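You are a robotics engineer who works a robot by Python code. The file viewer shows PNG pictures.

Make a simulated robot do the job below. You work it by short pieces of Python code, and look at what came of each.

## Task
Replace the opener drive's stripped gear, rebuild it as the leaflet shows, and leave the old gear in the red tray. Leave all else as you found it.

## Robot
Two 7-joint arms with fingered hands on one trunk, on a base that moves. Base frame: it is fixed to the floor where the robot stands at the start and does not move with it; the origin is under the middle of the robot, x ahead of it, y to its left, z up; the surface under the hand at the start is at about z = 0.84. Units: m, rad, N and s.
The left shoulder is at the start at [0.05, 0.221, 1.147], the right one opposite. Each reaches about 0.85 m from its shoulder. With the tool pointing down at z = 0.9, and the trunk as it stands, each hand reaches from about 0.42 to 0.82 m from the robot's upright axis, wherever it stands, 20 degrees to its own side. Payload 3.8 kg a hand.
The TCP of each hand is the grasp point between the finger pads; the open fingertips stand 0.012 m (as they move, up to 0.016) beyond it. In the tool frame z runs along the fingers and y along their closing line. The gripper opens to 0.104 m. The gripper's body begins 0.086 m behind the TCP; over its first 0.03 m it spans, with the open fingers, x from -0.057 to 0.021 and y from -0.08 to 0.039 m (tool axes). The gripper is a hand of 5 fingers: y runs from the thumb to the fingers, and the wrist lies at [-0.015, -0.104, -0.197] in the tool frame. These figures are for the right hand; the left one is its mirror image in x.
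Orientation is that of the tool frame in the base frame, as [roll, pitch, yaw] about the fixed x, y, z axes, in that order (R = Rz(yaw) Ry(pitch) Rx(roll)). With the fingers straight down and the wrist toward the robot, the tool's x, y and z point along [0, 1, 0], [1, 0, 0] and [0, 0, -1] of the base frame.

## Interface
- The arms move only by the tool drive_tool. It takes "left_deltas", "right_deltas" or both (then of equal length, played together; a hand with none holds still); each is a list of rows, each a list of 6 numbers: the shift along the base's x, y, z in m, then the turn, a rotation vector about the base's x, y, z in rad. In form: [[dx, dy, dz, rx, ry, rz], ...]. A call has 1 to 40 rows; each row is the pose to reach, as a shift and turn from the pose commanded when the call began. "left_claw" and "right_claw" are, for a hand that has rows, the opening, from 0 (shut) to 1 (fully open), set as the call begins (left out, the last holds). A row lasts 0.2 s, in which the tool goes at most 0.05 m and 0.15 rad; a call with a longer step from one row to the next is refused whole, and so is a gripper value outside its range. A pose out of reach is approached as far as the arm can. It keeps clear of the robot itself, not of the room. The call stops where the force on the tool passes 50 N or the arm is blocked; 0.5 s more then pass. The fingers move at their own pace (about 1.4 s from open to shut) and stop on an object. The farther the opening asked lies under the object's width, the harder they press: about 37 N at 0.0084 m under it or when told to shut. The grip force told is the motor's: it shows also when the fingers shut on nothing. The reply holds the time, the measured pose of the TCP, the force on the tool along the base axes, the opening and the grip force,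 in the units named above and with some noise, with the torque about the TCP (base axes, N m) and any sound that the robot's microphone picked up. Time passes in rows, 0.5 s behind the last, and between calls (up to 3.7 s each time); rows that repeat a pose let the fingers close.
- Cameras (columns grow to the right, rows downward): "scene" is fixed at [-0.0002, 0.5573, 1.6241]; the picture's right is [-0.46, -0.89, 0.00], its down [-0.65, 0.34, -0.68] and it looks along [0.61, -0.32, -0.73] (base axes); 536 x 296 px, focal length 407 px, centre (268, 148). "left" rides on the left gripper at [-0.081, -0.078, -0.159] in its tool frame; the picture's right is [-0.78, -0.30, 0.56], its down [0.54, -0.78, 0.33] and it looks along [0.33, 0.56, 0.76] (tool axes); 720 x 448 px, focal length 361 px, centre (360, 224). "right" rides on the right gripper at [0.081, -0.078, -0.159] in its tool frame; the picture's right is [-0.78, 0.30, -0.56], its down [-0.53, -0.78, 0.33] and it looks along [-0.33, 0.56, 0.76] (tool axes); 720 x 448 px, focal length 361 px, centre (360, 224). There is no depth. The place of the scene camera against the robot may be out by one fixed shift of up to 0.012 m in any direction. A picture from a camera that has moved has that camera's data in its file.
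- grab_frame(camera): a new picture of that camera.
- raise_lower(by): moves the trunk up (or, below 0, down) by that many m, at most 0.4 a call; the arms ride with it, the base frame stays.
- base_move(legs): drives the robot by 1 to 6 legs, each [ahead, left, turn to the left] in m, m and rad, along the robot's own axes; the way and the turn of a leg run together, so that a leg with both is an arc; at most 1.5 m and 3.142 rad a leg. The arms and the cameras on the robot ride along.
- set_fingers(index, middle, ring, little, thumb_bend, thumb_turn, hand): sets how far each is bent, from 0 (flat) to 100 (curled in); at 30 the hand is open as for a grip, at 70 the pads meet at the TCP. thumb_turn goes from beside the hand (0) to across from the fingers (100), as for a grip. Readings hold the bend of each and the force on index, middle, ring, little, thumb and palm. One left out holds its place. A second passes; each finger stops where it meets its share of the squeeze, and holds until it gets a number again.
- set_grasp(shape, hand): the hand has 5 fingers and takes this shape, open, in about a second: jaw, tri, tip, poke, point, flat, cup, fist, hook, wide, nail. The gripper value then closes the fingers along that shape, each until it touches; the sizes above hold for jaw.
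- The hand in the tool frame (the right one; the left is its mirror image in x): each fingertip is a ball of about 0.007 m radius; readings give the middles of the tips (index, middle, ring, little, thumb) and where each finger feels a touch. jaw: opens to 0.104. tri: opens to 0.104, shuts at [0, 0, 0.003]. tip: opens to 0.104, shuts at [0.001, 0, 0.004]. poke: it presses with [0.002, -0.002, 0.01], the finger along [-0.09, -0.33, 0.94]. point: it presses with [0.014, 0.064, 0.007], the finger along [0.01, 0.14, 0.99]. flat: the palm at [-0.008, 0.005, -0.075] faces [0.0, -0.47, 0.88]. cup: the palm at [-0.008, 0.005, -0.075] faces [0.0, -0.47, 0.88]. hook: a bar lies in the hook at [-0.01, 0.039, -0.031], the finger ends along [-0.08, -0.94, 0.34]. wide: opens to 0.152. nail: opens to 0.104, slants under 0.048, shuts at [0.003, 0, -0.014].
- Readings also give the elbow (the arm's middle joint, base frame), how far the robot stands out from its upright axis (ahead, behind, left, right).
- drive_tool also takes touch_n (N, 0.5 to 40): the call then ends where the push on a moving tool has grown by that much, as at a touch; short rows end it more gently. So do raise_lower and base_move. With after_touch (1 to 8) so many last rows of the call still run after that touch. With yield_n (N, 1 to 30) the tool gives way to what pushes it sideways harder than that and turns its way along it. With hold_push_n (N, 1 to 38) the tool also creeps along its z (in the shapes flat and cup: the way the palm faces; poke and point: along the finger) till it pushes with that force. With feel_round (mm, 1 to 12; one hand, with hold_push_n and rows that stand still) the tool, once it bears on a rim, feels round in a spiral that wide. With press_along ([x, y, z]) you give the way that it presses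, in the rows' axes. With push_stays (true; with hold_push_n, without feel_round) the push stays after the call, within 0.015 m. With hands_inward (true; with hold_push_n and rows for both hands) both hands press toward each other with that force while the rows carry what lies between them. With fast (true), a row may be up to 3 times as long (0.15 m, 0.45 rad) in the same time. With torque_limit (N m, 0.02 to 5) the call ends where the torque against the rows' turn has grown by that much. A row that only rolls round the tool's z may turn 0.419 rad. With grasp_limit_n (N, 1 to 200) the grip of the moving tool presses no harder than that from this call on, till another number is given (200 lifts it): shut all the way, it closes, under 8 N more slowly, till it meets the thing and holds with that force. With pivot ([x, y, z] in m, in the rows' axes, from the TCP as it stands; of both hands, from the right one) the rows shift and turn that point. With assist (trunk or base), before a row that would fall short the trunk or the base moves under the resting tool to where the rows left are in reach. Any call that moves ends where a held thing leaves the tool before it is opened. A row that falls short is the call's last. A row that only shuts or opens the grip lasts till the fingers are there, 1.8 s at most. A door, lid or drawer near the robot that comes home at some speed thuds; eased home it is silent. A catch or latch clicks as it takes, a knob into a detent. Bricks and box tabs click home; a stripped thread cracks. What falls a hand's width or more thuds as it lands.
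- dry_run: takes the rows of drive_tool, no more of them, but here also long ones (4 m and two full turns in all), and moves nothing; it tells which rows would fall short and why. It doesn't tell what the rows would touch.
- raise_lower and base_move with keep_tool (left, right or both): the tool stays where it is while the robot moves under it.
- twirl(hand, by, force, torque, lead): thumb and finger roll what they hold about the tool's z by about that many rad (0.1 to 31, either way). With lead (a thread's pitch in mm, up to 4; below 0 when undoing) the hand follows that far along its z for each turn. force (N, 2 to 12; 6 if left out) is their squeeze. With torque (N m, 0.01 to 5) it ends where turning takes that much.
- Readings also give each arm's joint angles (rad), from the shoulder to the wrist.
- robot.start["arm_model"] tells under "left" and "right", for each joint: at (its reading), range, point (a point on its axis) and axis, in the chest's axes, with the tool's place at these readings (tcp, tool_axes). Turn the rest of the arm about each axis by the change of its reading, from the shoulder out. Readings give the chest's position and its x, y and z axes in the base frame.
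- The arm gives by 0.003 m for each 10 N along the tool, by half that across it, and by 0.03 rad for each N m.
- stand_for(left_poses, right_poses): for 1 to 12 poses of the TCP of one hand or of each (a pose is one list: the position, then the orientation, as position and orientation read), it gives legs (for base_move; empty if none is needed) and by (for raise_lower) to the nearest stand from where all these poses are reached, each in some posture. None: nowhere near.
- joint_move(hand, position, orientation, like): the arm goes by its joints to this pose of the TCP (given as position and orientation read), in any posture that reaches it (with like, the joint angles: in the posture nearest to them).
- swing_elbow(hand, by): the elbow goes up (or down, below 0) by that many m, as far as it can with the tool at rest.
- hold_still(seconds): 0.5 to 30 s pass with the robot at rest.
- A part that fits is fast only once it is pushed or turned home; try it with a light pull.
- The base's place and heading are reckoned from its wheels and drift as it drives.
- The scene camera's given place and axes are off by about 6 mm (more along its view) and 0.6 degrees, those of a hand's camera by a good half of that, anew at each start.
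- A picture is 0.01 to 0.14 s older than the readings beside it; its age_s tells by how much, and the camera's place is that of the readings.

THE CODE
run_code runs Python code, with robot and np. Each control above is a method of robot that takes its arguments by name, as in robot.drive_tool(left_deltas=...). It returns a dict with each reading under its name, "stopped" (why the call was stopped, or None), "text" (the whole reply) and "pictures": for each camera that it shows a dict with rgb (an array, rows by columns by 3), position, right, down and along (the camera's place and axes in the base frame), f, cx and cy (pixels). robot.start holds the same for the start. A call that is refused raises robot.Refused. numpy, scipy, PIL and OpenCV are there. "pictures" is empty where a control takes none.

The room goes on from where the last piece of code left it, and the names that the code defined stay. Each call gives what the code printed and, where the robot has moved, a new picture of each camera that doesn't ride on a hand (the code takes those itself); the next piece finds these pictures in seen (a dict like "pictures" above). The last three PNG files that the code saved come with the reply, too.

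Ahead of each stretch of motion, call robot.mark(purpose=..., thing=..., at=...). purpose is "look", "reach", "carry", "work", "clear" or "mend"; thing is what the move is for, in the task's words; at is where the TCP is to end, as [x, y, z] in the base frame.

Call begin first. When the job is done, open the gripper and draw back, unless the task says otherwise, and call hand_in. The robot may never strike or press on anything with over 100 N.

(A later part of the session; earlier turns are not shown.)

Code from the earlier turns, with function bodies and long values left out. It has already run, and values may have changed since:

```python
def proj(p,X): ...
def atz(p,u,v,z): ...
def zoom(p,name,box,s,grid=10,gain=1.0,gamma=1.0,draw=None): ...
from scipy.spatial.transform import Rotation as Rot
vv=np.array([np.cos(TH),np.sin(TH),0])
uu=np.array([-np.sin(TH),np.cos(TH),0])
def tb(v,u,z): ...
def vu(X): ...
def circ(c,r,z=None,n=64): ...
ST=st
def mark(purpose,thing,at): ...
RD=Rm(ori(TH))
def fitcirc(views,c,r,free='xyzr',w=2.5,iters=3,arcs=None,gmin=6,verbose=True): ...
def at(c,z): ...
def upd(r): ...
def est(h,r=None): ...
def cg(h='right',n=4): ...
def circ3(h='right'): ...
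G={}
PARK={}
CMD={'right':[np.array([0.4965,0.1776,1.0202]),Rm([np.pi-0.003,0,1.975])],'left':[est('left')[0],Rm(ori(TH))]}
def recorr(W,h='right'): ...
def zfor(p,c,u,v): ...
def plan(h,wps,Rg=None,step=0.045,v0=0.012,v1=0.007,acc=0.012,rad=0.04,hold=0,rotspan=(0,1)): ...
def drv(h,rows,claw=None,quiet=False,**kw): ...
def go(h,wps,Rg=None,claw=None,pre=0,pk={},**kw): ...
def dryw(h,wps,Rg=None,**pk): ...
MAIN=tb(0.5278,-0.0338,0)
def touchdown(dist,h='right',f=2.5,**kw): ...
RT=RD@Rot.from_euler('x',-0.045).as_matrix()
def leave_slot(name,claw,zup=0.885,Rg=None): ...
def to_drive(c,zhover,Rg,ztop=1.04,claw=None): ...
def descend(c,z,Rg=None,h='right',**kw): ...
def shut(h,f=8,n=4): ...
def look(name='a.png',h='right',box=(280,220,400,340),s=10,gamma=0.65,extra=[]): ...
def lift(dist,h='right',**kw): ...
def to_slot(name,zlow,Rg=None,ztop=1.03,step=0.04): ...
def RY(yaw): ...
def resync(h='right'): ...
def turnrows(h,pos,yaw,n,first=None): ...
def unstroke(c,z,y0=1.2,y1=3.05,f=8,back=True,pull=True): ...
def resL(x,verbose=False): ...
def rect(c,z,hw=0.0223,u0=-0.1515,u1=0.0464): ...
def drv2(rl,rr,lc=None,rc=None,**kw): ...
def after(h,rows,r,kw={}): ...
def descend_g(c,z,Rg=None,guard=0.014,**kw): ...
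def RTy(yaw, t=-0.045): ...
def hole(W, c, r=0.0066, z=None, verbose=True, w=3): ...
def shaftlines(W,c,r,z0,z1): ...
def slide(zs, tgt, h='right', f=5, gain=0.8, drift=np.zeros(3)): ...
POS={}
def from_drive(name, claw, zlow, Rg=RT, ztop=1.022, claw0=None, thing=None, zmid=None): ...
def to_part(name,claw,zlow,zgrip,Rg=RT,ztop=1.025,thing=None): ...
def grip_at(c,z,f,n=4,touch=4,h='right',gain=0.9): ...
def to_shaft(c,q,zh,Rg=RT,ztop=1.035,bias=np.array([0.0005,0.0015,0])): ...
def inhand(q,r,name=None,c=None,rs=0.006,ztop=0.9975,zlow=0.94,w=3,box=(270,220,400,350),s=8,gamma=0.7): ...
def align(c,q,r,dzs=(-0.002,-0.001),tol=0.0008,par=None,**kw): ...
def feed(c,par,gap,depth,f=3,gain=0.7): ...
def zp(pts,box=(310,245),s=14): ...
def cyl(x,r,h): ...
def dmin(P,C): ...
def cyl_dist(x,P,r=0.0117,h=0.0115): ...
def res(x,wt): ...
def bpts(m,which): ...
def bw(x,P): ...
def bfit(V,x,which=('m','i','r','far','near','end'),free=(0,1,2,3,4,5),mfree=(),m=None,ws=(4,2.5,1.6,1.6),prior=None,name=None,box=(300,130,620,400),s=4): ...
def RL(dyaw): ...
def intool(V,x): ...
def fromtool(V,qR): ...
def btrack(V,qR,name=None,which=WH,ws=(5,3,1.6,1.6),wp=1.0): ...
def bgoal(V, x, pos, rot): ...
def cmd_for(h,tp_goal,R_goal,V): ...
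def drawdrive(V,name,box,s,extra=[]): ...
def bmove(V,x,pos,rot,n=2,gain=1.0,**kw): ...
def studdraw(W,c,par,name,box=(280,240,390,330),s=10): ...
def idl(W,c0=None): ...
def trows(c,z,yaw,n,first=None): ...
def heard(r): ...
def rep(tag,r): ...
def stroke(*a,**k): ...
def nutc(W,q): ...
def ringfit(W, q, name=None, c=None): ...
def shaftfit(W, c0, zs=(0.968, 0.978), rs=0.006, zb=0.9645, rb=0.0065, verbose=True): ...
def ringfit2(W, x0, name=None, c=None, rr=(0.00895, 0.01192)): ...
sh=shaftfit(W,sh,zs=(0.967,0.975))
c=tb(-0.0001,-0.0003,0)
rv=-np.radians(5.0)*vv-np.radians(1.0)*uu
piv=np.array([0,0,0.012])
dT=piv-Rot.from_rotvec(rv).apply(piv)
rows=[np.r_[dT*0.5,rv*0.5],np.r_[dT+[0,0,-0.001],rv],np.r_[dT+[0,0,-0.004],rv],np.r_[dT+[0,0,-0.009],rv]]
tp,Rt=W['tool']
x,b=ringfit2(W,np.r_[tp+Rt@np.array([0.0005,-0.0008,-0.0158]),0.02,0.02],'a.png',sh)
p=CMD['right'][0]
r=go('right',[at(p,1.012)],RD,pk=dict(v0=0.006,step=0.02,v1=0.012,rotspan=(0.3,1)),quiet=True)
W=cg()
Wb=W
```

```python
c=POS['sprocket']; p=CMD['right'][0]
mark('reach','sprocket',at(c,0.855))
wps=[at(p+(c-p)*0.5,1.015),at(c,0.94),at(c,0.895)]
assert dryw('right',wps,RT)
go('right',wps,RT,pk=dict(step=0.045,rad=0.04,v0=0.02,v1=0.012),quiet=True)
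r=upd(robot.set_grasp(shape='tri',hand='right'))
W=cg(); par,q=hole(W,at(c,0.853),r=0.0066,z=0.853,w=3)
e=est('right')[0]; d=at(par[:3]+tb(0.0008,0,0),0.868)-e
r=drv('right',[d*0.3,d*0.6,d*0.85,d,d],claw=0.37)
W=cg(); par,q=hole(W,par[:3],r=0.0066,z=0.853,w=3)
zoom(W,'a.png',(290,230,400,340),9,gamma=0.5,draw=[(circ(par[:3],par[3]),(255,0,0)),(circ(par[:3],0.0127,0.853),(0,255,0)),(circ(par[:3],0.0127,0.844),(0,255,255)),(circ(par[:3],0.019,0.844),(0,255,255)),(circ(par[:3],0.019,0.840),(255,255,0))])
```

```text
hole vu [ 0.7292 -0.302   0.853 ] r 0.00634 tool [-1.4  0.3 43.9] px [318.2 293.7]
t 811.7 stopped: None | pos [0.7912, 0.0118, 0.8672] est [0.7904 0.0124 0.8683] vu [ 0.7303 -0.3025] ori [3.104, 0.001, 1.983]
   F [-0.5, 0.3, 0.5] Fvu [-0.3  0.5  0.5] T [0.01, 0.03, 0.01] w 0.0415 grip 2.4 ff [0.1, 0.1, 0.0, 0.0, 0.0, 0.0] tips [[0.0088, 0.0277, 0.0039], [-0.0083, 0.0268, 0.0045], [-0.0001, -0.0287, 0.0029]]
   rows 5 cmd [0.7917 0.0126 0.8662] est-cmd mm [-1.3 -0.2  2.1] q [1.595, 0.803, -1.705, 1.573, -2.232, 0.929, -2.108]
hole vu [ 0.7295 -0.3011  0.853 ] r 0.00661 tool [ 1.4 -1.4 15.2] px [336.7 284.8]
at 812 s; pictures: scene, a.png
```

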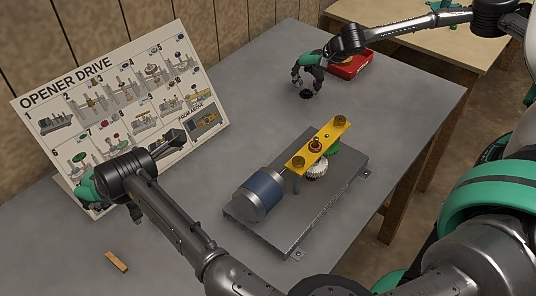

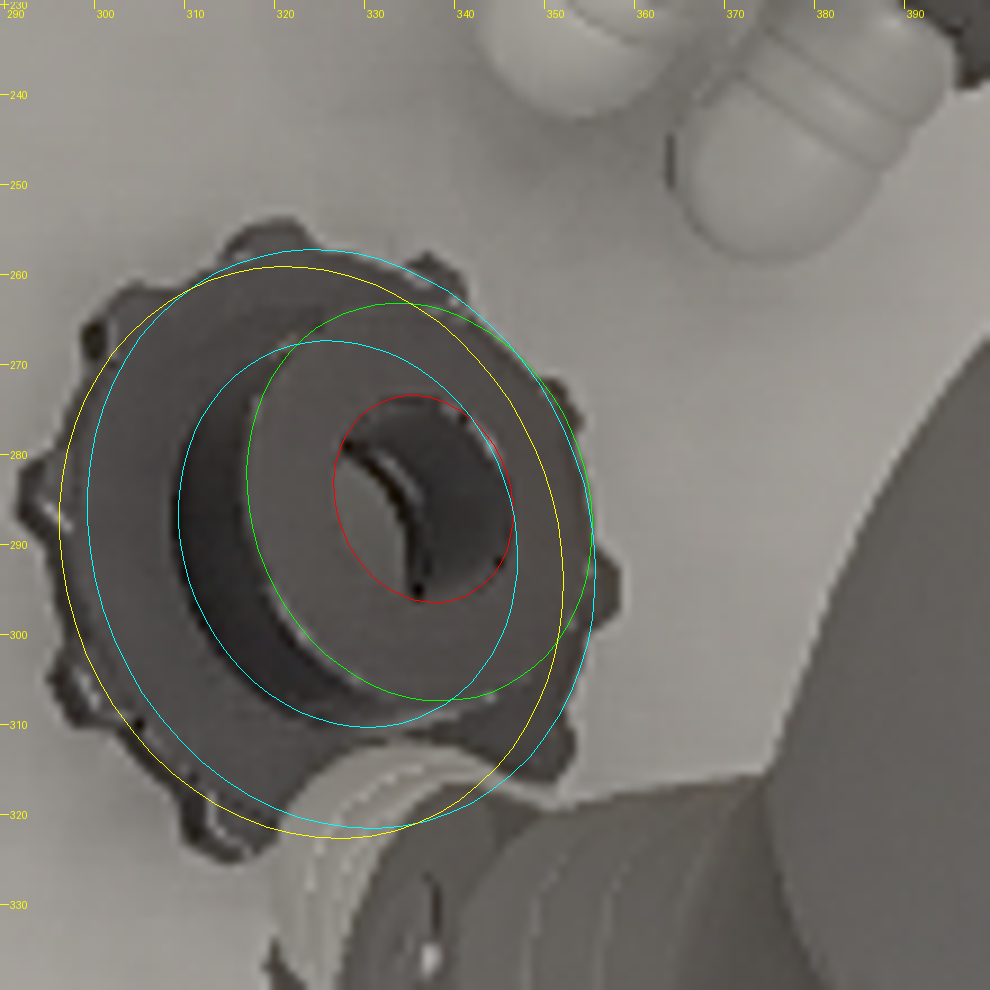

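```python
c=par[:3]+tb(0.0003,0,0)
e=est('right')[0]; d=at(c,0.8565)-e; d[:2]*=0.8
r=drv('right',[d*0.5,d*0.85,d],touch_n=3,quiet=True)
W=cg(); p2,q2=hole(W,par[:3],r=0.0066,z=0.853); e=W['tool'][0]; print(vu(e))
d=at(p2[:3]+tb(0.0003,0,0),0.8545)-e; d[:2]*=0.6
r=drv('right',[d]*5,claw=0.0,grasp_limit_n=6)
W=cg(); tp,Rt=W['tool']; par,q=hole(W,par[:3],r=0.0066,z=0.853); G['spr2']={'W':W,'q':q}
def sprdraw(W,X,name,extra=[]):
    zoom(W,name,(300,230,400,330),9,gamma=0.5,draw=[(circ(X,0.0066),(255,0,0)),(circ(X,0.0127),(0,255,0)),(circ(X,0.0127,X[2]-0.009),(0,255,255)),(circ(X,0.019,X[2]-0.013),(255,255,0))]+extra)
sprdraw(W,par[:3],'a.png')
```

```text
hole vu [ 0.7297 -0.301   0.853 ] r 0.00618 tool [ 0.5 -1.5  2.2] px [350.2 281. ]
[ 0.7311 -0.3015  0.8552]
t 814.8 stopped: None | pos [0.7894, 0.0133, 0.8547] est [0.7887 0.0139 0.8549] vu [ 0.7293 -0.3005] ori [3.102, 0.001, 1.983]
   F [-0.4, -0.3, 1.8] Fvu [-0.5 -0.1  1.8] T [0.0, -0.03, -0.03] w 0.0209 grip 6.3 ff [4.4, 1.4, 0.0, 0.1, 6.3, 0.1] tips [[0.009, 0.0159, 0.004], [-0.0071, 0.0149, 0.0029], [0.0002, -0.019, 0.0021]]
  > left_mean force: [0.21, -0.14, -0.13]
  > right_mean force: [-0.24, -0.07, 2.03]
  > right_touch: [[0.0048, 0.0162, 0.0108], [-0.005, 0.0098, 0.0027], -, -, [0.0002, -0.0157, 0.004]]
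   rows 5 cmd [0.7902 0.0135 0.8537] est-cmd mm [-1.5  0.4  1.1] q [1.571, 0.794, -1.712, 1.564, -2.262, 0.909, -2.087]
hole vu [ 0.7287 -0.3012  0.853 ] r 0.00602 tool [-0.8 -0.7  1.8] px [352.9 280.6]
at 815 s; pictures: scene, a.png
```

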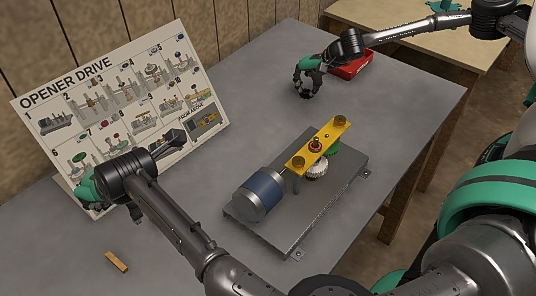

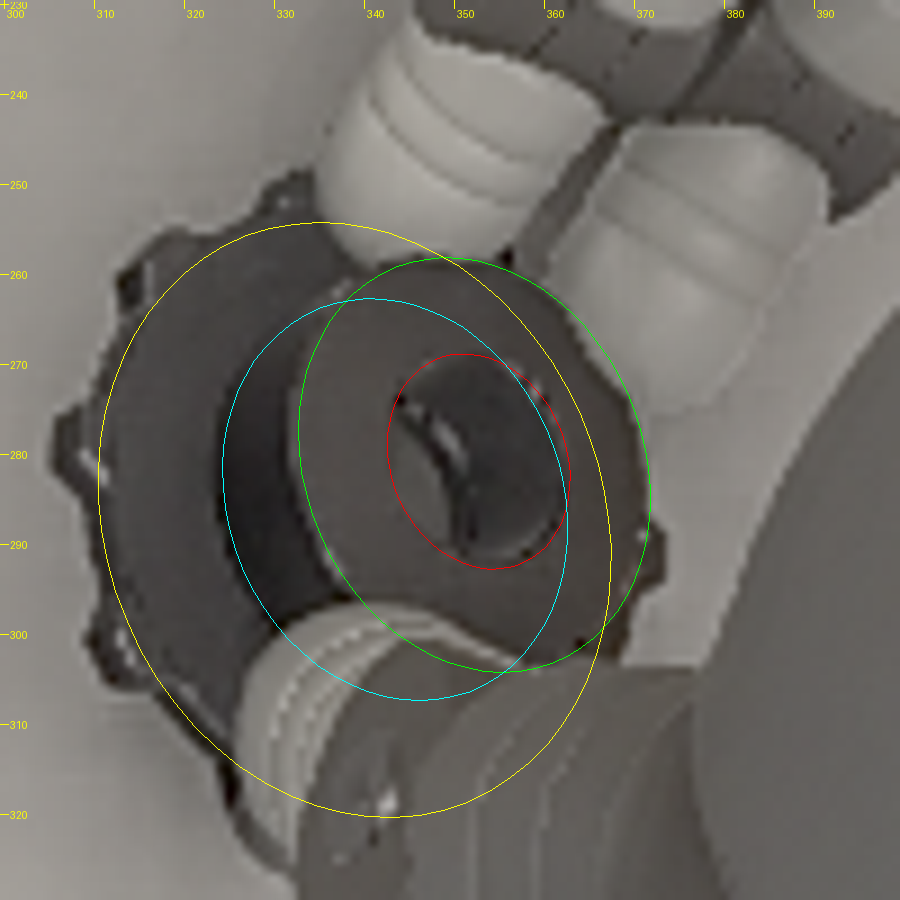

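```python
mark('carry','sprocket',at(MAIN,0.989))
r=drv('right',[[0,0,0.003],[0,0,0.007],[0,0,0.011],[0,0,0.012]])
W=cg('right',8); tp,Rt=W['tool']; X=tp+Rt@q
par,q1=hole(W,X,r=0.0066,z=X[2]); sprdraw(W,par[:3],'a.png')
```

```text
t 815.9 stopped: None | pos [0.7882, 0.0135, 0.8666] est [0.7892 0.014  0.8657] vu [ 0.7299 -0.3006] ori [3.104, 0.001, 1.982]
   F [0.9, 0.4, -1.2] Fvu [ 1.   0.  -1.2] T [0.03, 0.03, 0.03] w 0.0208 grip 6.1 ff [3.8, 1.5, 0.1, 0.0, 5.2, 0.0] tips [[0.0088, 0.0139, 0.0037], [-0.0071, 0.0149, 0.0029], [0.0002, -0.019, 0.0021]]
  > right_touch: [[0.0053, 0.0114, 0.0044], [-0.0052, 0.0111, 0.0029], -, -, [-0.0004, -0.0139, 0.0041]]
   rows 4 cmd [0.7902 0.0135 0.8657] est-cmd mm [-1.   0.5 -0. ] q [1.588, 0.799, -1.703, 1.573, -2.241, 0.929, -2.101]
hole vu [ 0.7294 -0.3011  0.8639] r 0.00618 tool [-0.5 -0.6  1.8] px [352.6 280.3]
at 816 s; pictures: scene, a.png
```

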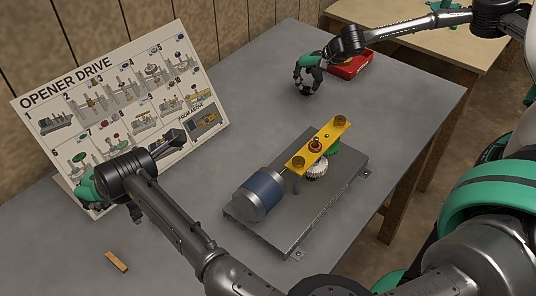

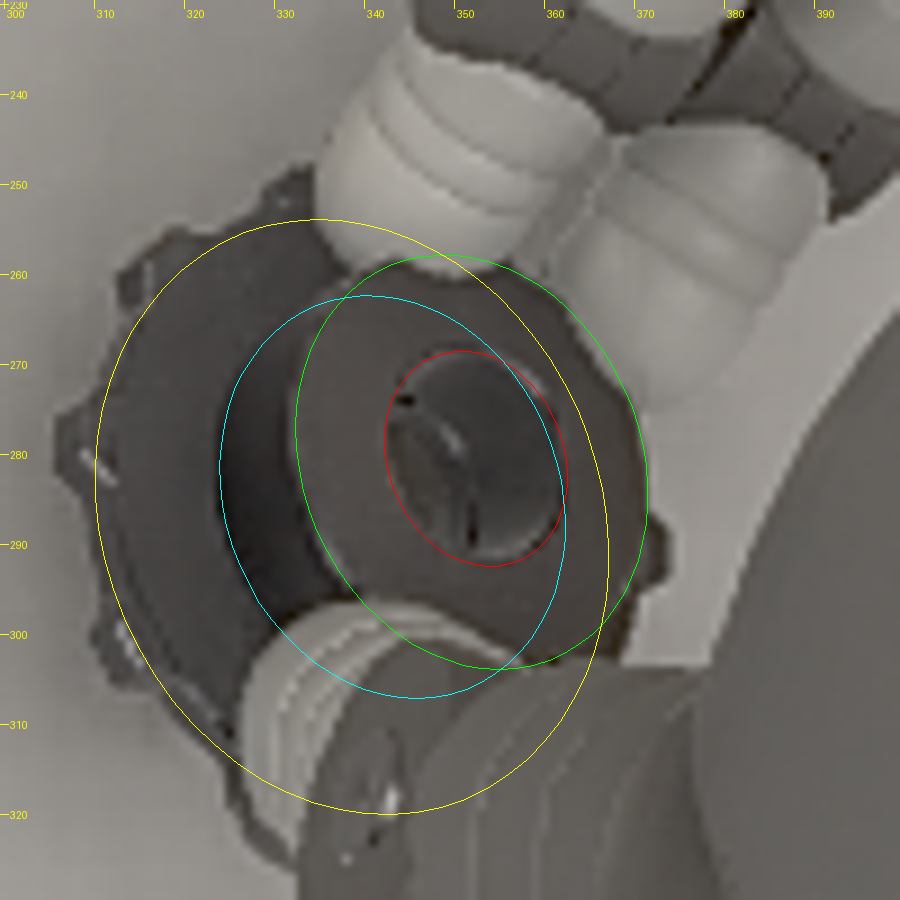

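```python
q=q1
to_shaft(MAIN,q,1.0205,ztop=1.035,bias=np.array([-0.0003,0.0005,0]))
def sprc(W,q):
    tp,Rt=W['tool']; X=tp+Rt@q
    a=fitcirc([W],X,0.0066,free='xyr',w=2,verbose=False); b=fitcirc([W],at(X,X[2]-0.009),0.0127,free='xyr',w=2,verbose=False,arcs=[[(-90,10)]] if False else None)
    print('  bore',vu(a[:3]),round(a[3],4),'tool',(Rt.T@(a[:3]-tp)*1000).round(1),'TCP',vu(tp),ST['right_touch']); return a[:3]
def shaftref(W,c0):
    rg=fitcirc([W],at(c0,0.9730),0.0119,free='xy',w=2.2,iters=4,arcs=[[(-100,100)]],verbose=False)[:3]
    print('  bearing seal',vu(rg)); return at(rg,0)
W=cg('right',6); X=sprc(W,q); sh=shaftref(W,MAIN); print('spr-shaft',(vu(X-sh)[:2]*1000).round(1))
zoom(W,'a.png',(280,230,390,335),9,gamma=0.5,draw=[(circ(X,0.0066),(255,0,0)),(circ(X,0.0127),(255,0,0)),(circ(sh,0.0119,0.973),(0,255,255)),(circ(sh,0.0045,0.9975),(0,255,0))]+shaftlines(W,sh,0.006,0.973,0.9965))
```

```text
bore [ 0.5277 -0.0345  1.0189] 0.0064 tool [-0.4 -0.4  1.8] TCP [ 0.528  -0.0341  1.0208] [[0.0062, 0.0106, 0.0042], [-0.0054, 0.0105, 0.0037], None, None, [-0.001, -0.0141, 0.0034]]
  bearing seal [ 0.5267 -0.0344  0.973 ]
spr-shaft [ 1.  -0.1]
at 819 s; pictures: scene, a.png
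```

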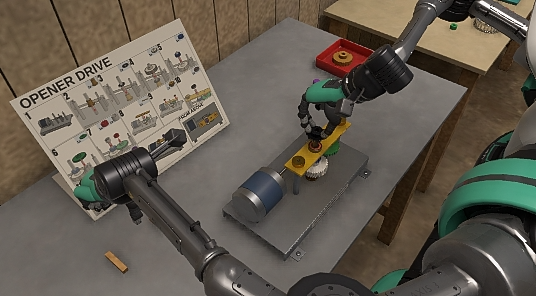

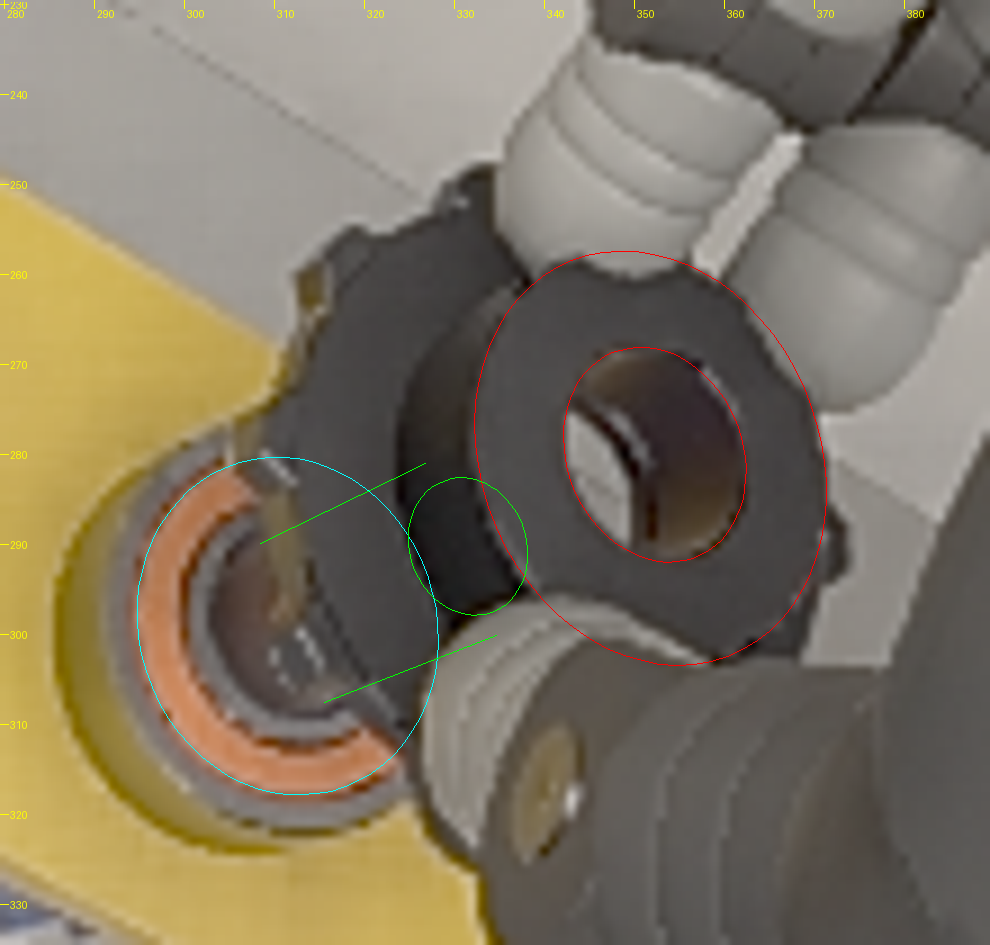

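```python
d=tb(-0.0009,0.0003,-0.0062)
drv('right',[d*[1,1,0.6],d],quiet=True)
W=cg('right',8); X=sprc(W,q); sh=shaftref(W,sh); print('spr-shaft',(vu(X-sh)[:2]*1000).round(1))
zoom(W,'a.png',(290,245,380,325),11,gamma=0.5,draw=[(circ(X,0.0064,X[2]-0.013),(255,255,0)),(circ(sh,0.0119,0.973),(0,255,255)),(circ(sh,0.0045,0.9975),(0,255,0)),(circ(sh,0.006,0.996),(0,255,0))])
```

```text
bore [ 0.5264 -0.0335  1.0127] 0.0064 tool [-0.9  0.1  1.9] TCP [ 0.5262 -0.0326  1.0145] [[0.0071, 0.0107, 0.0033], [-0.0057, 0.0114, 0.0035], None, None, [-0.0015, -0.0126, 0.0033]]
  bearing seal [ 0.5263 -0.0343  0.973 ]
spr-shaft [0.1 0.8]
at 820 s; pictures: scene, a.png
```

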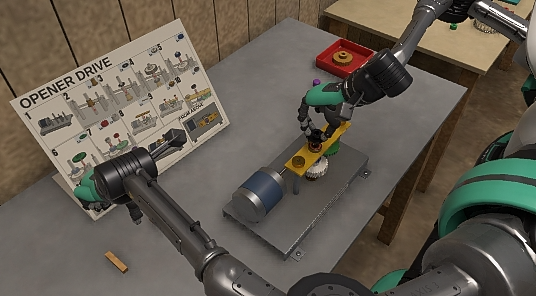

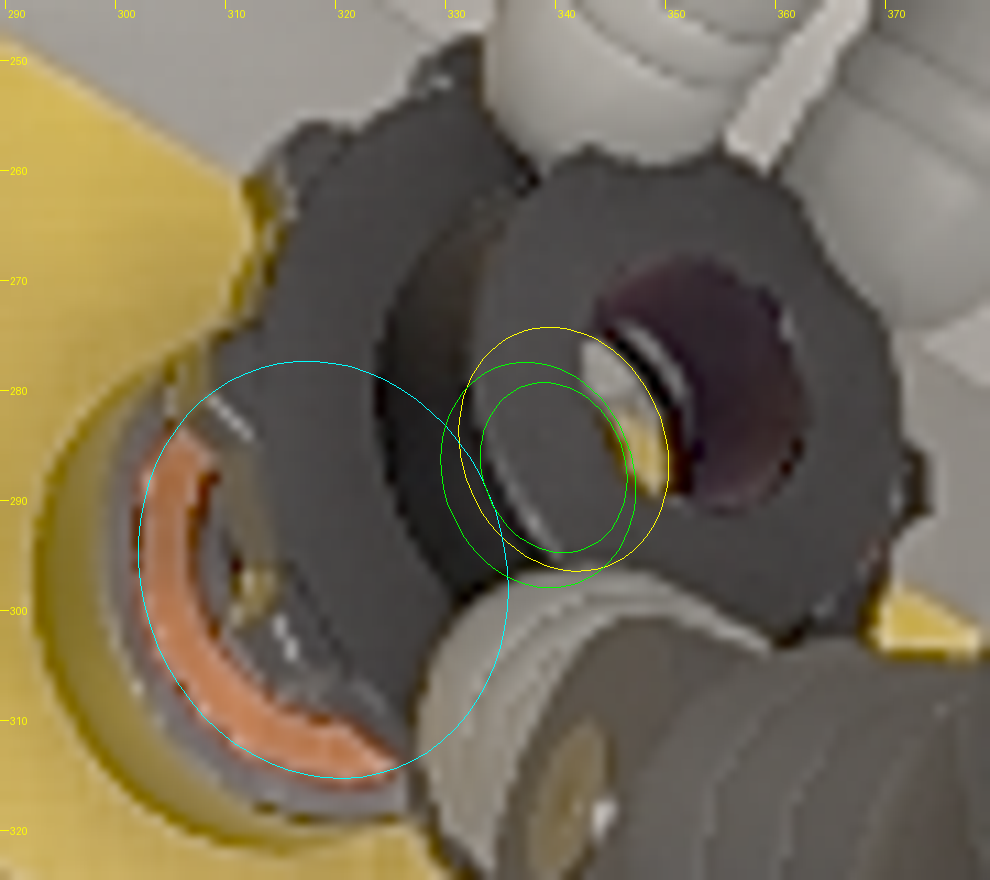

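```python
def brefs(V,c0,arcs=[(-80,80)]):
    a=fitcirc([V],at(c0,0.9730),0.0122,free='xy',w=2.0,iters=4,arcs=[arcs],verbose=False)[:3]
    a2=fitcirc([V],at(c0,0.9730),0.0090,free='xy',w=1.8,iters=4,arcs=[arcs],verbose=False)[:3]
    b=fitcirc([V],at(c0,0.9650),0.0145,free='xy',w=3,iters=4,arcs=[arcs],verbose=False)[:3]
    return a,a2,b
ra=brefs(Wb,MAIN+tb(0,0.0005,0)); st=fitcirc([Wb],at(MAIN,0.9975),0.0042,free='xyr',w=2.5,iters=4)
st2=fitcirc([Wb],at(MAIN,0.9955),0.006,free='xy',w=2.5,iters=4,arcs=[[(90,270)]])
print([vu(k) for k in ra])
rb=brefs(W,sh+tb(-0.0003,0.0003,0)); print([vu(k) for k in rb])
est_sh=[at(st[:3]+(b_-a_),0) for a_,b_ in zip(ra,rb)]; print([vu(k) for k in est_sh]); sh2=np.mean(est_sh,0)
print('spr-shaft',(vu(X-sh2)[:2]*1000).round(1))
zoom(Wb,'b.png',(280,260,360,325),12,gamma=0.6,draw=[(circ(ra[0],0.0122),(0,255,255)),(circ(ra[1],0.009),(0,255,255)),(circ(ra[2],0.0145),(255,0,0)),(circ(st[:3],st[3]),(0,255,0)),(circ(st2[:3],0.006),(255,255,0))])
zoom(W,'a.png',(290,260,370,325),12,gamma=0.6,draw=[(circ(rb[0],0.0122),(0,255,255)),(circ(rb[1],0.009),(0,255,255)),(circ(rb[2],0.0145),(255,0,0)),(circ(sh2,st[3],0.9975),(0,255,0)),(circ(sh2+st2[:3]-st[:3],0.006,0.9955),(255,255,0))])
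```

```text
circle [0.4976 0.179  0.9975 0.005 ] vu [ 0.5278 -0.0334  0.9975] med 0.22 n 90
circle [0.4977 0.179  0.9955 0.006 ] vu [ 0.5279 -0.0334  0.9955] med 0.1 n 60
[array([ 0.5281, -0.0337,  0.973 ]), array([ 0.5278, -0.0334,  0.973 ]), array([ 0.5275, -0.0332,  0.965 ])]
[array([ 0.5266, -0.0345,  0.973 ]), array([ 0.5264, -0.0343,  0.973 ]), array([ 0.5262, -0.0341,  0.965 ])]
[array([ 0.5263, -0.0342,  0.    ]), array([ 0.5264, -0.0343,  0.    ]), array([ 0.5265, -0.0343,  0.    ])]
spr-shaft [-0.   0.7]
at 820 s; pictures: b.png, a.png
```

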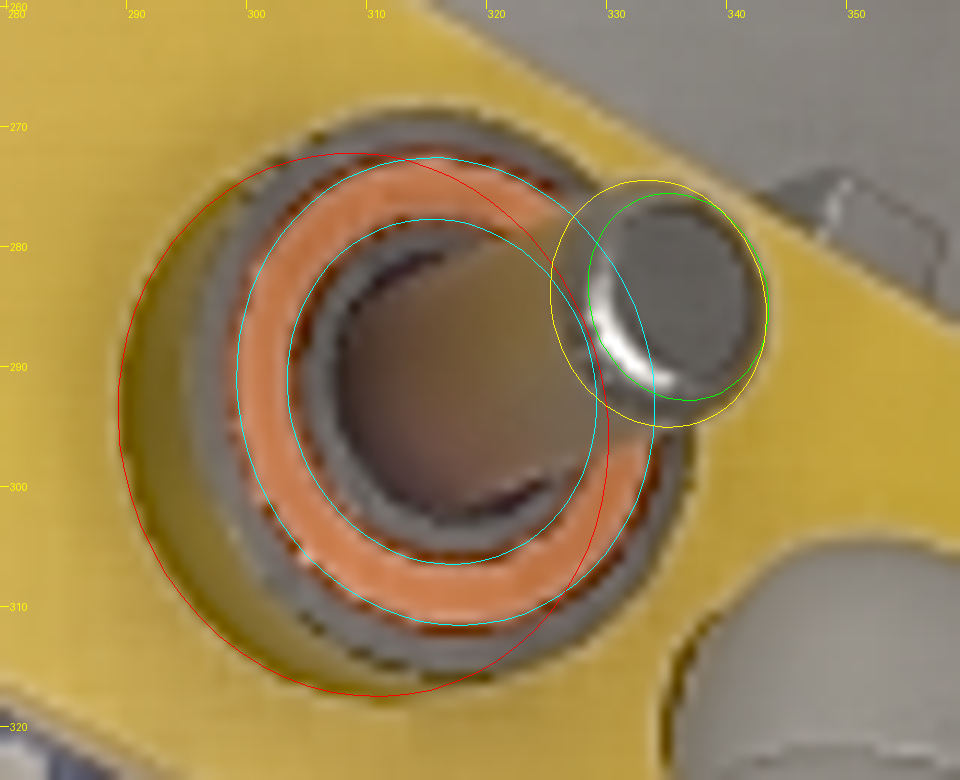

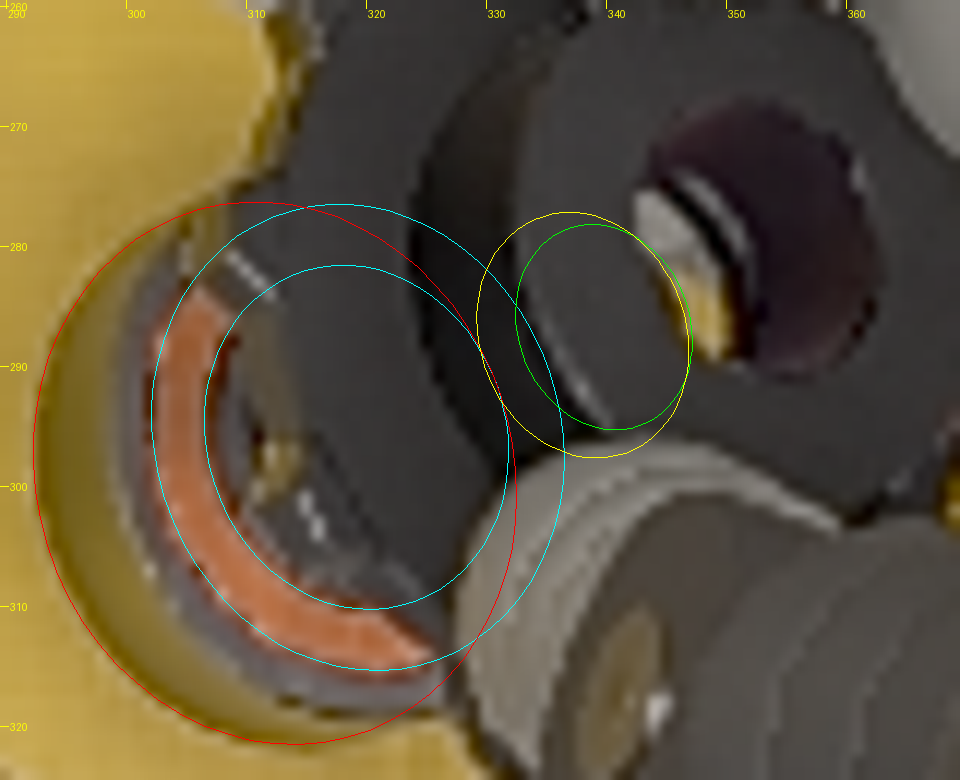

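```python
c=tb(-0.0002,-0.0003,0)
r=drv('right',[c+[0,0,-z] for z in (0.002,0.004,0.007,0.011,0.015)],touch_n=3)
if not r['stopped']:
    e=est('right')[0]; dz=e[2]-0.984; F=np.array(r['right_force']); cc=at(F,0)*0.0002*(np.linalg.norm(F[:2])>1.8)
    r=drv('right',[cc+[0,0,-dz*(i+1)/4] for i in range(4)],touch_n=3.5)
W=look('a.png',box=(290,230,400,335),s=9,gamma=0.5)
zoom(G['sprocket']['W'],'b.png',(290,230,400,335),9,gamma=0.5)
```

```text
t 821.7 stopped: None | pos [0.4978, 0.1802, 0.9997] est [0.4973 0.1789 1.0003] vu [ 0.5275 -0.0334] ori [3.104, 0.003, 1.982]
   F [-0.6, 0.3, -0.2] Fvu [-0.4  0.5 -0.2] T [0.01, 0.05, 0.01] w 0.0183 grip 6.1 ff [3.3, 1.6, 0.2, 0.1, 4.6, 0.0] tips [[0.0088, 0.0139, 0.0037], [-0.0091, 0.0154, 0.0028], [0.0, -0.019, 0.003]]
  > right_touch: [[0.0064, 0.0105, 0.0041], [-0.0064, 0.0094, 0.0033], -, -, [-0.0004, -0.0133, 0.0031]]
   rows 5 cmd [0.4968 0.1794 0.9993] est-cmd mm [ 0.6 -0.5  1. ] q [1.864, 0.251, -1.607, 1.972, -2.096, 1.614, -1.426]
t 823.1 stopped: stopped in row 4 (right hand): the force on the tool changed by as much as was asked; the commanded pose now lies on the row's line, as far along as the tool got | pos [0.4955, 0.1805, 0.9915] est [0.496  0.1783 0.9897] vu [ 0.526  -0.0333] ori [3.104, 0.0, 1.981]
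   F [2.5, 0.1, -0.5] Fvu [ 2.3 -0.9 -0.5] T [0.03, 0.0, 0.0] w 0.0183 grip 6.0 ff [4.7, 2.4, 0.0, 0.2, 4.1, 0.1] tips [[0.0088, 0.0139, 0.0037], [-0.0097, 0.016, 0.0028], [-0.0002, -0.0177, 0.0036]]
  > right_touch: [[0.006, 0.0113, 0.0049], [-0.0072, 0.0116, 0.0025], -, -, [-0.0009, -0.0124, 0.0029]]
  > stopped in row 4 (right hand): the force on the tool changed by as much as was asked; the commanded pose now lies on the row's line, as far along as the tool got
   rows 4 cmd [0.4968 0.1794 0.9897] est-cmd mm [-0.7 -1.1  0. ] q [1.852, 0.248, -1.627, 1.979, -2.115, 1.607, -1.408]
at 823 s; pictures: scene, a.png, b.png
```

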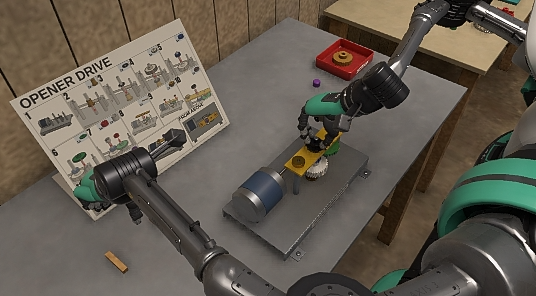

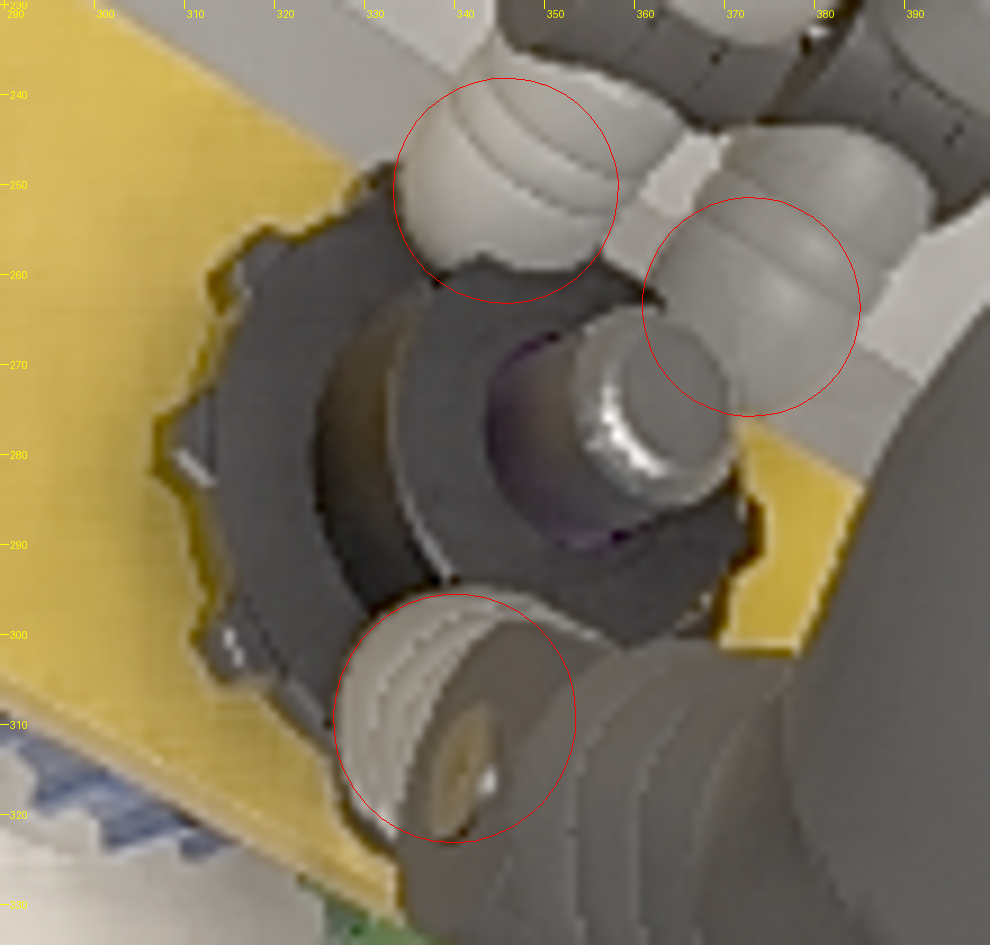

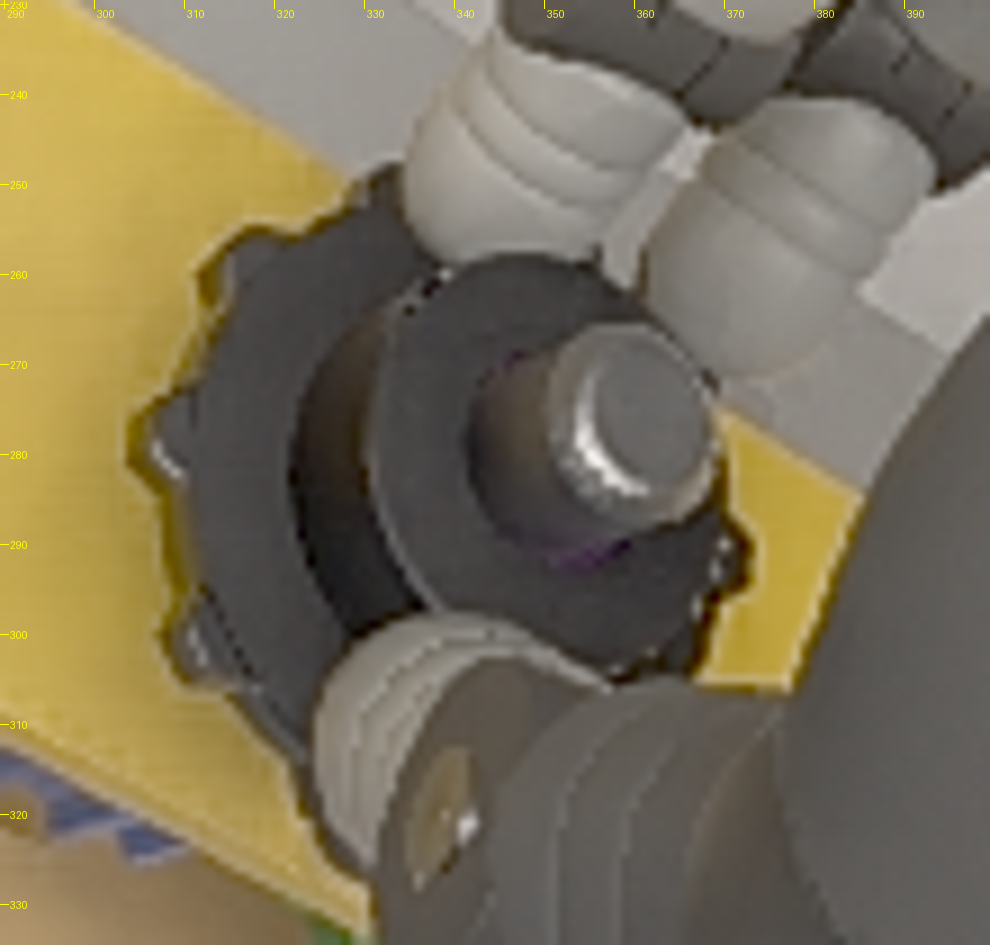

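```python
V_=PARK['nutR']['W2']; print(vu(atz(V_,352,172.5,0.8573)),vu(PARK['cap']['p']))
POS['cap']=atz(V_,352,172.5,0.8573)
Wa=from_drive('cap',0.40,0.88,ztop=1.026,thing='sprocket'); Ws=Wa
zoom(Wa,'a.png',(280,240,380,340),9,gamma=0.55)
to_part('cap',0.40,0.880,0.855,thing='cap')
W=cg('right',6)
par=fitcirc([W],POS['cap'],0.0105,free='xyr',w=4,iters=4)
zoom(W,'b.png',(290,240,390,340),9,gamma=0.7,draw=[(circ(par[:3],par[3]),(255,255,0)),(circ(par[:3],0.0115,0.840),(0,255,0))])
zoom(G['cap']['W'],'c.png',(300,230,400,330),9,gamma=0.7)
```

```text
[ 0.7255 -0.3555  0.8573] [ 0.7315 -0.3597  0.8532]
t 828.9 stopped: None | pos [0.8066, -0.0378, 0.8807] est [ 0.8071 -0.038   0.8804] vu [ 0.7257 -0.3554] ori [3.104, 0.002, 1.983]
   F [-0.3, 0.6, 0.5] Fvu [-0.   0.7  0.5] T [0.0, 0.0, -0.02] w 0.0424 grip 0.1 ff [0.1, 0.1, 0.0, 0.0, 0.0, 0.0] tips [[0.0088, 0.0283, 0.0039], [-0.0079, 0.0268, 0.0039], [0.0003, -0.0292, 0.0025]]
   rows 13 cmd [ 0.807  -0.0381  0.88  ] est-cmd mm [0.1 0.1 0.4] q [1.632, 0.927, -1.726, 1.6, -2.159, 0.876, -2.217]
circle [ 0.8114 -0.0379  0.8573  0.0111] vu [ 0.7296 -0.357   0.8573] med 0.17 n 90
at 829 s; pictures: scene, a.png, b.png, c.png
```

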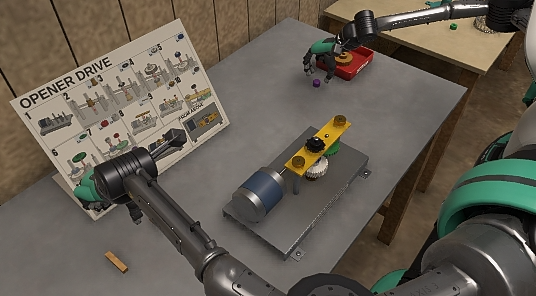

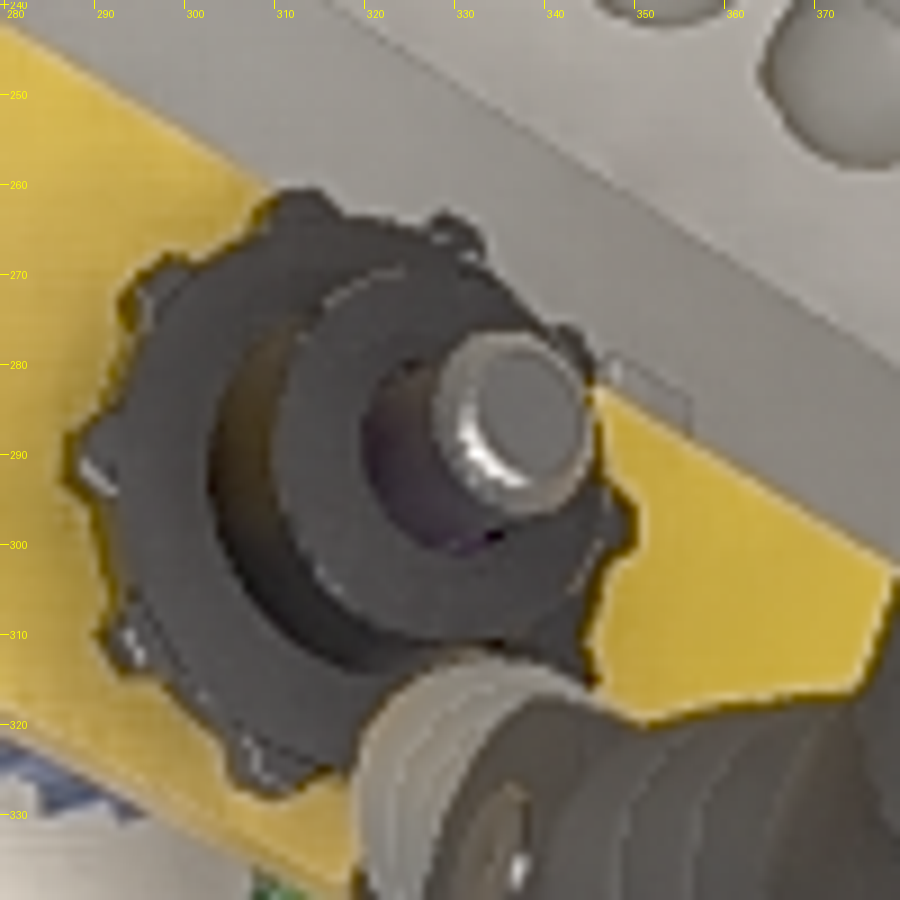

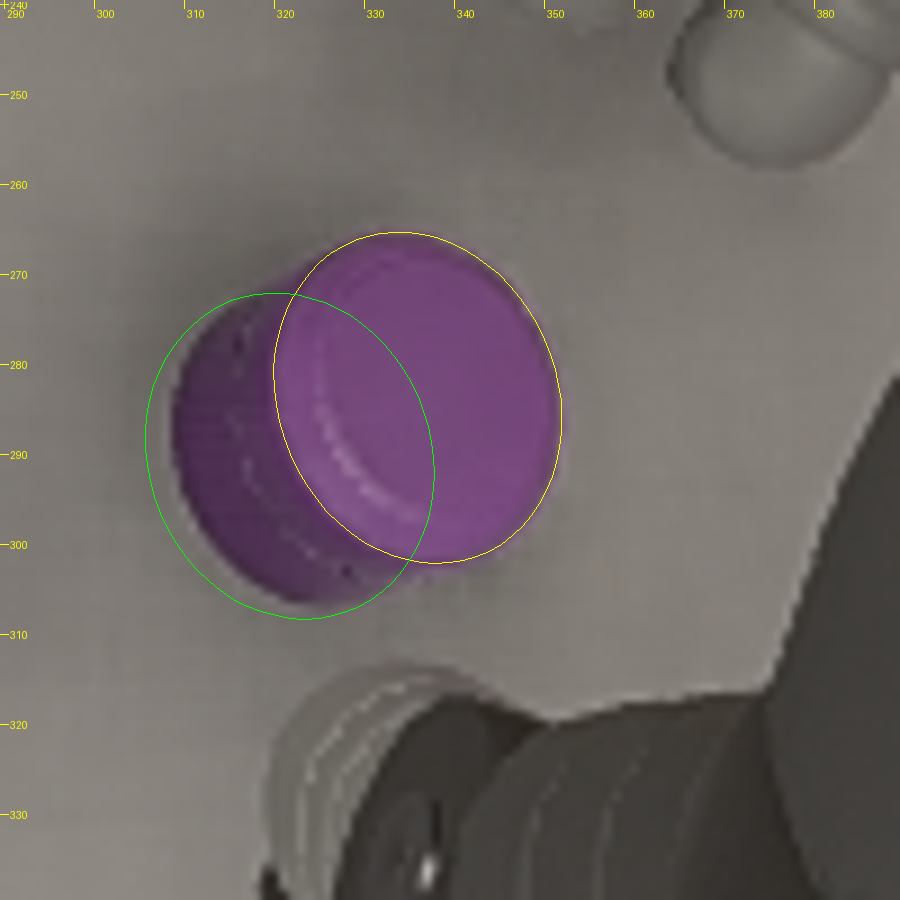

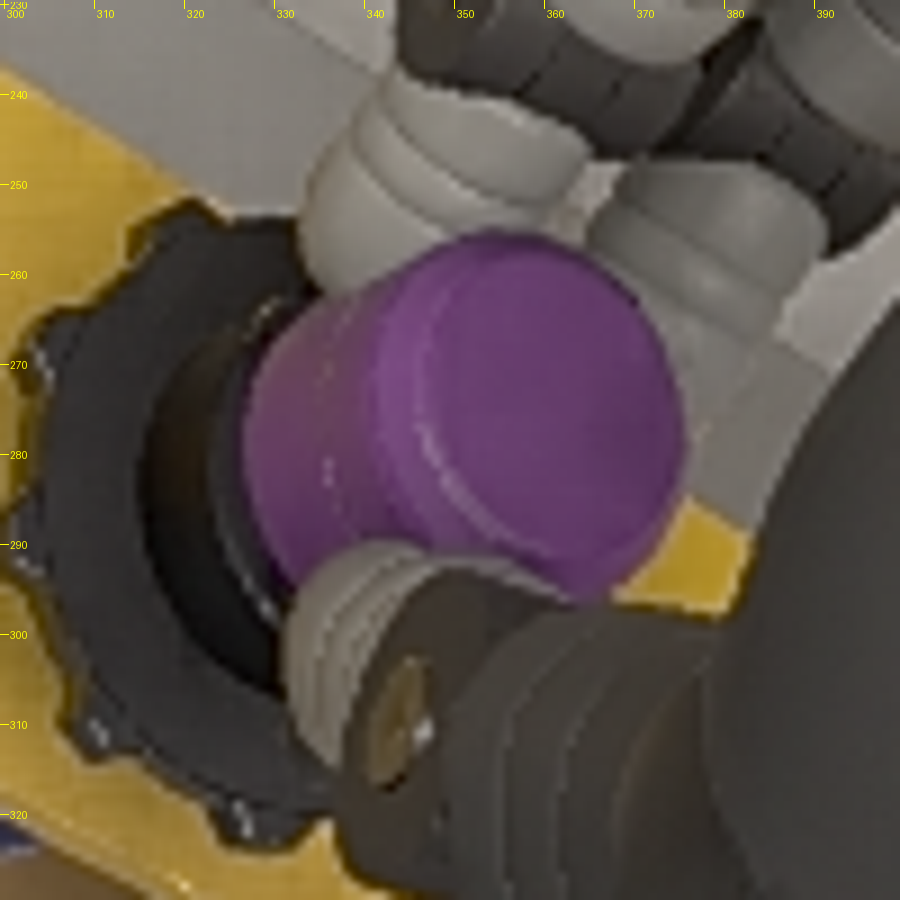

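```python
pb=fitcirc([W],at(par[:3]+tb(0.0012,-0.0012,0),0.8402),0.0111,free='xy',w=3,iters=4,arcs=[[(-80,80)]])
zc,_=zfor(W,pb[:3],*proj(W,par[:3])); print('chamfer z',zc,_)
HC=zc-0.8402
r=grip_at(pb[:3]+tb(0.0003,0,0),0.8538,8)
def capfit(W,qb_,name=None,extra=[]):
    tp,Rt=W['tool']; Xb=tp+Rt@qb_
    b=fitcirc([W],Xb,0.0111,free='xy',w=2.5,iters=4,arcs=[[(-85,15)]] ,verbose=False)[:3]
    t=fitcirc([W],Xb+[0,0,HC],0.0111,free='xy',w=2.5,iters=4,verbose=False)[:3]
    print('  cap foot',vu(b),'top',vu(t),'tool',(Rt.T@(b-tp)*1000).round(1),(Rt.T@(t-tp)*1000).round(1),'TCP',vu(tp))
    if name: zoom(W,name,(295,235,395,335),9,gamma=0.7,draw=[(circ(t,0.0111),(255,255,0)),(circ(at(t,b[2]),0.0111),(0,255,0))]+extra)
    return b,t
W=cg('right',6); tp,Rt=W['tool']; qc=Rt.T@(pb[:3]-tp)
b,t=capfit(W,qc,'a.png'); qc=Rt.T@(at(t,0.8402)-tp); G['cap2']={'W':W,'q':qc}
```

```text
circle [ 0.8129 -0.0383  0.8402  0.0111] vu [ 0.7308 -0.358   0.8402] med 0.1 n 54
chamfer z 0.8550307898911098 [0. 0.]
down [ 0.7297 -0.3583  0.8545] None [1.3, 0.3, 0.1]
grip t 832.9 [ 0.7294 -0.3579  0.8546] ff [3.8, 4.2, 0.1, 0.1, 7.0, 0.0] w 0.0174 F [-0.02, 0.01, 0.24] touch [[0.0066, 0.0112, 0.0043], [-0.0063, 0.011, 0.0041], None, None, [0.0012, -0.0099, 0.0031]]
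  cap foot [ 0.7312 -0.358   0.8402] top [ 0.7311 -0.358   0.855 ] tool [-0.   1.3 14.5] [-0.   1.8 -0.3] TCP [ 0.7294 -0.3579  0.8546]
at 833 s; pictures: scene, a.png
```

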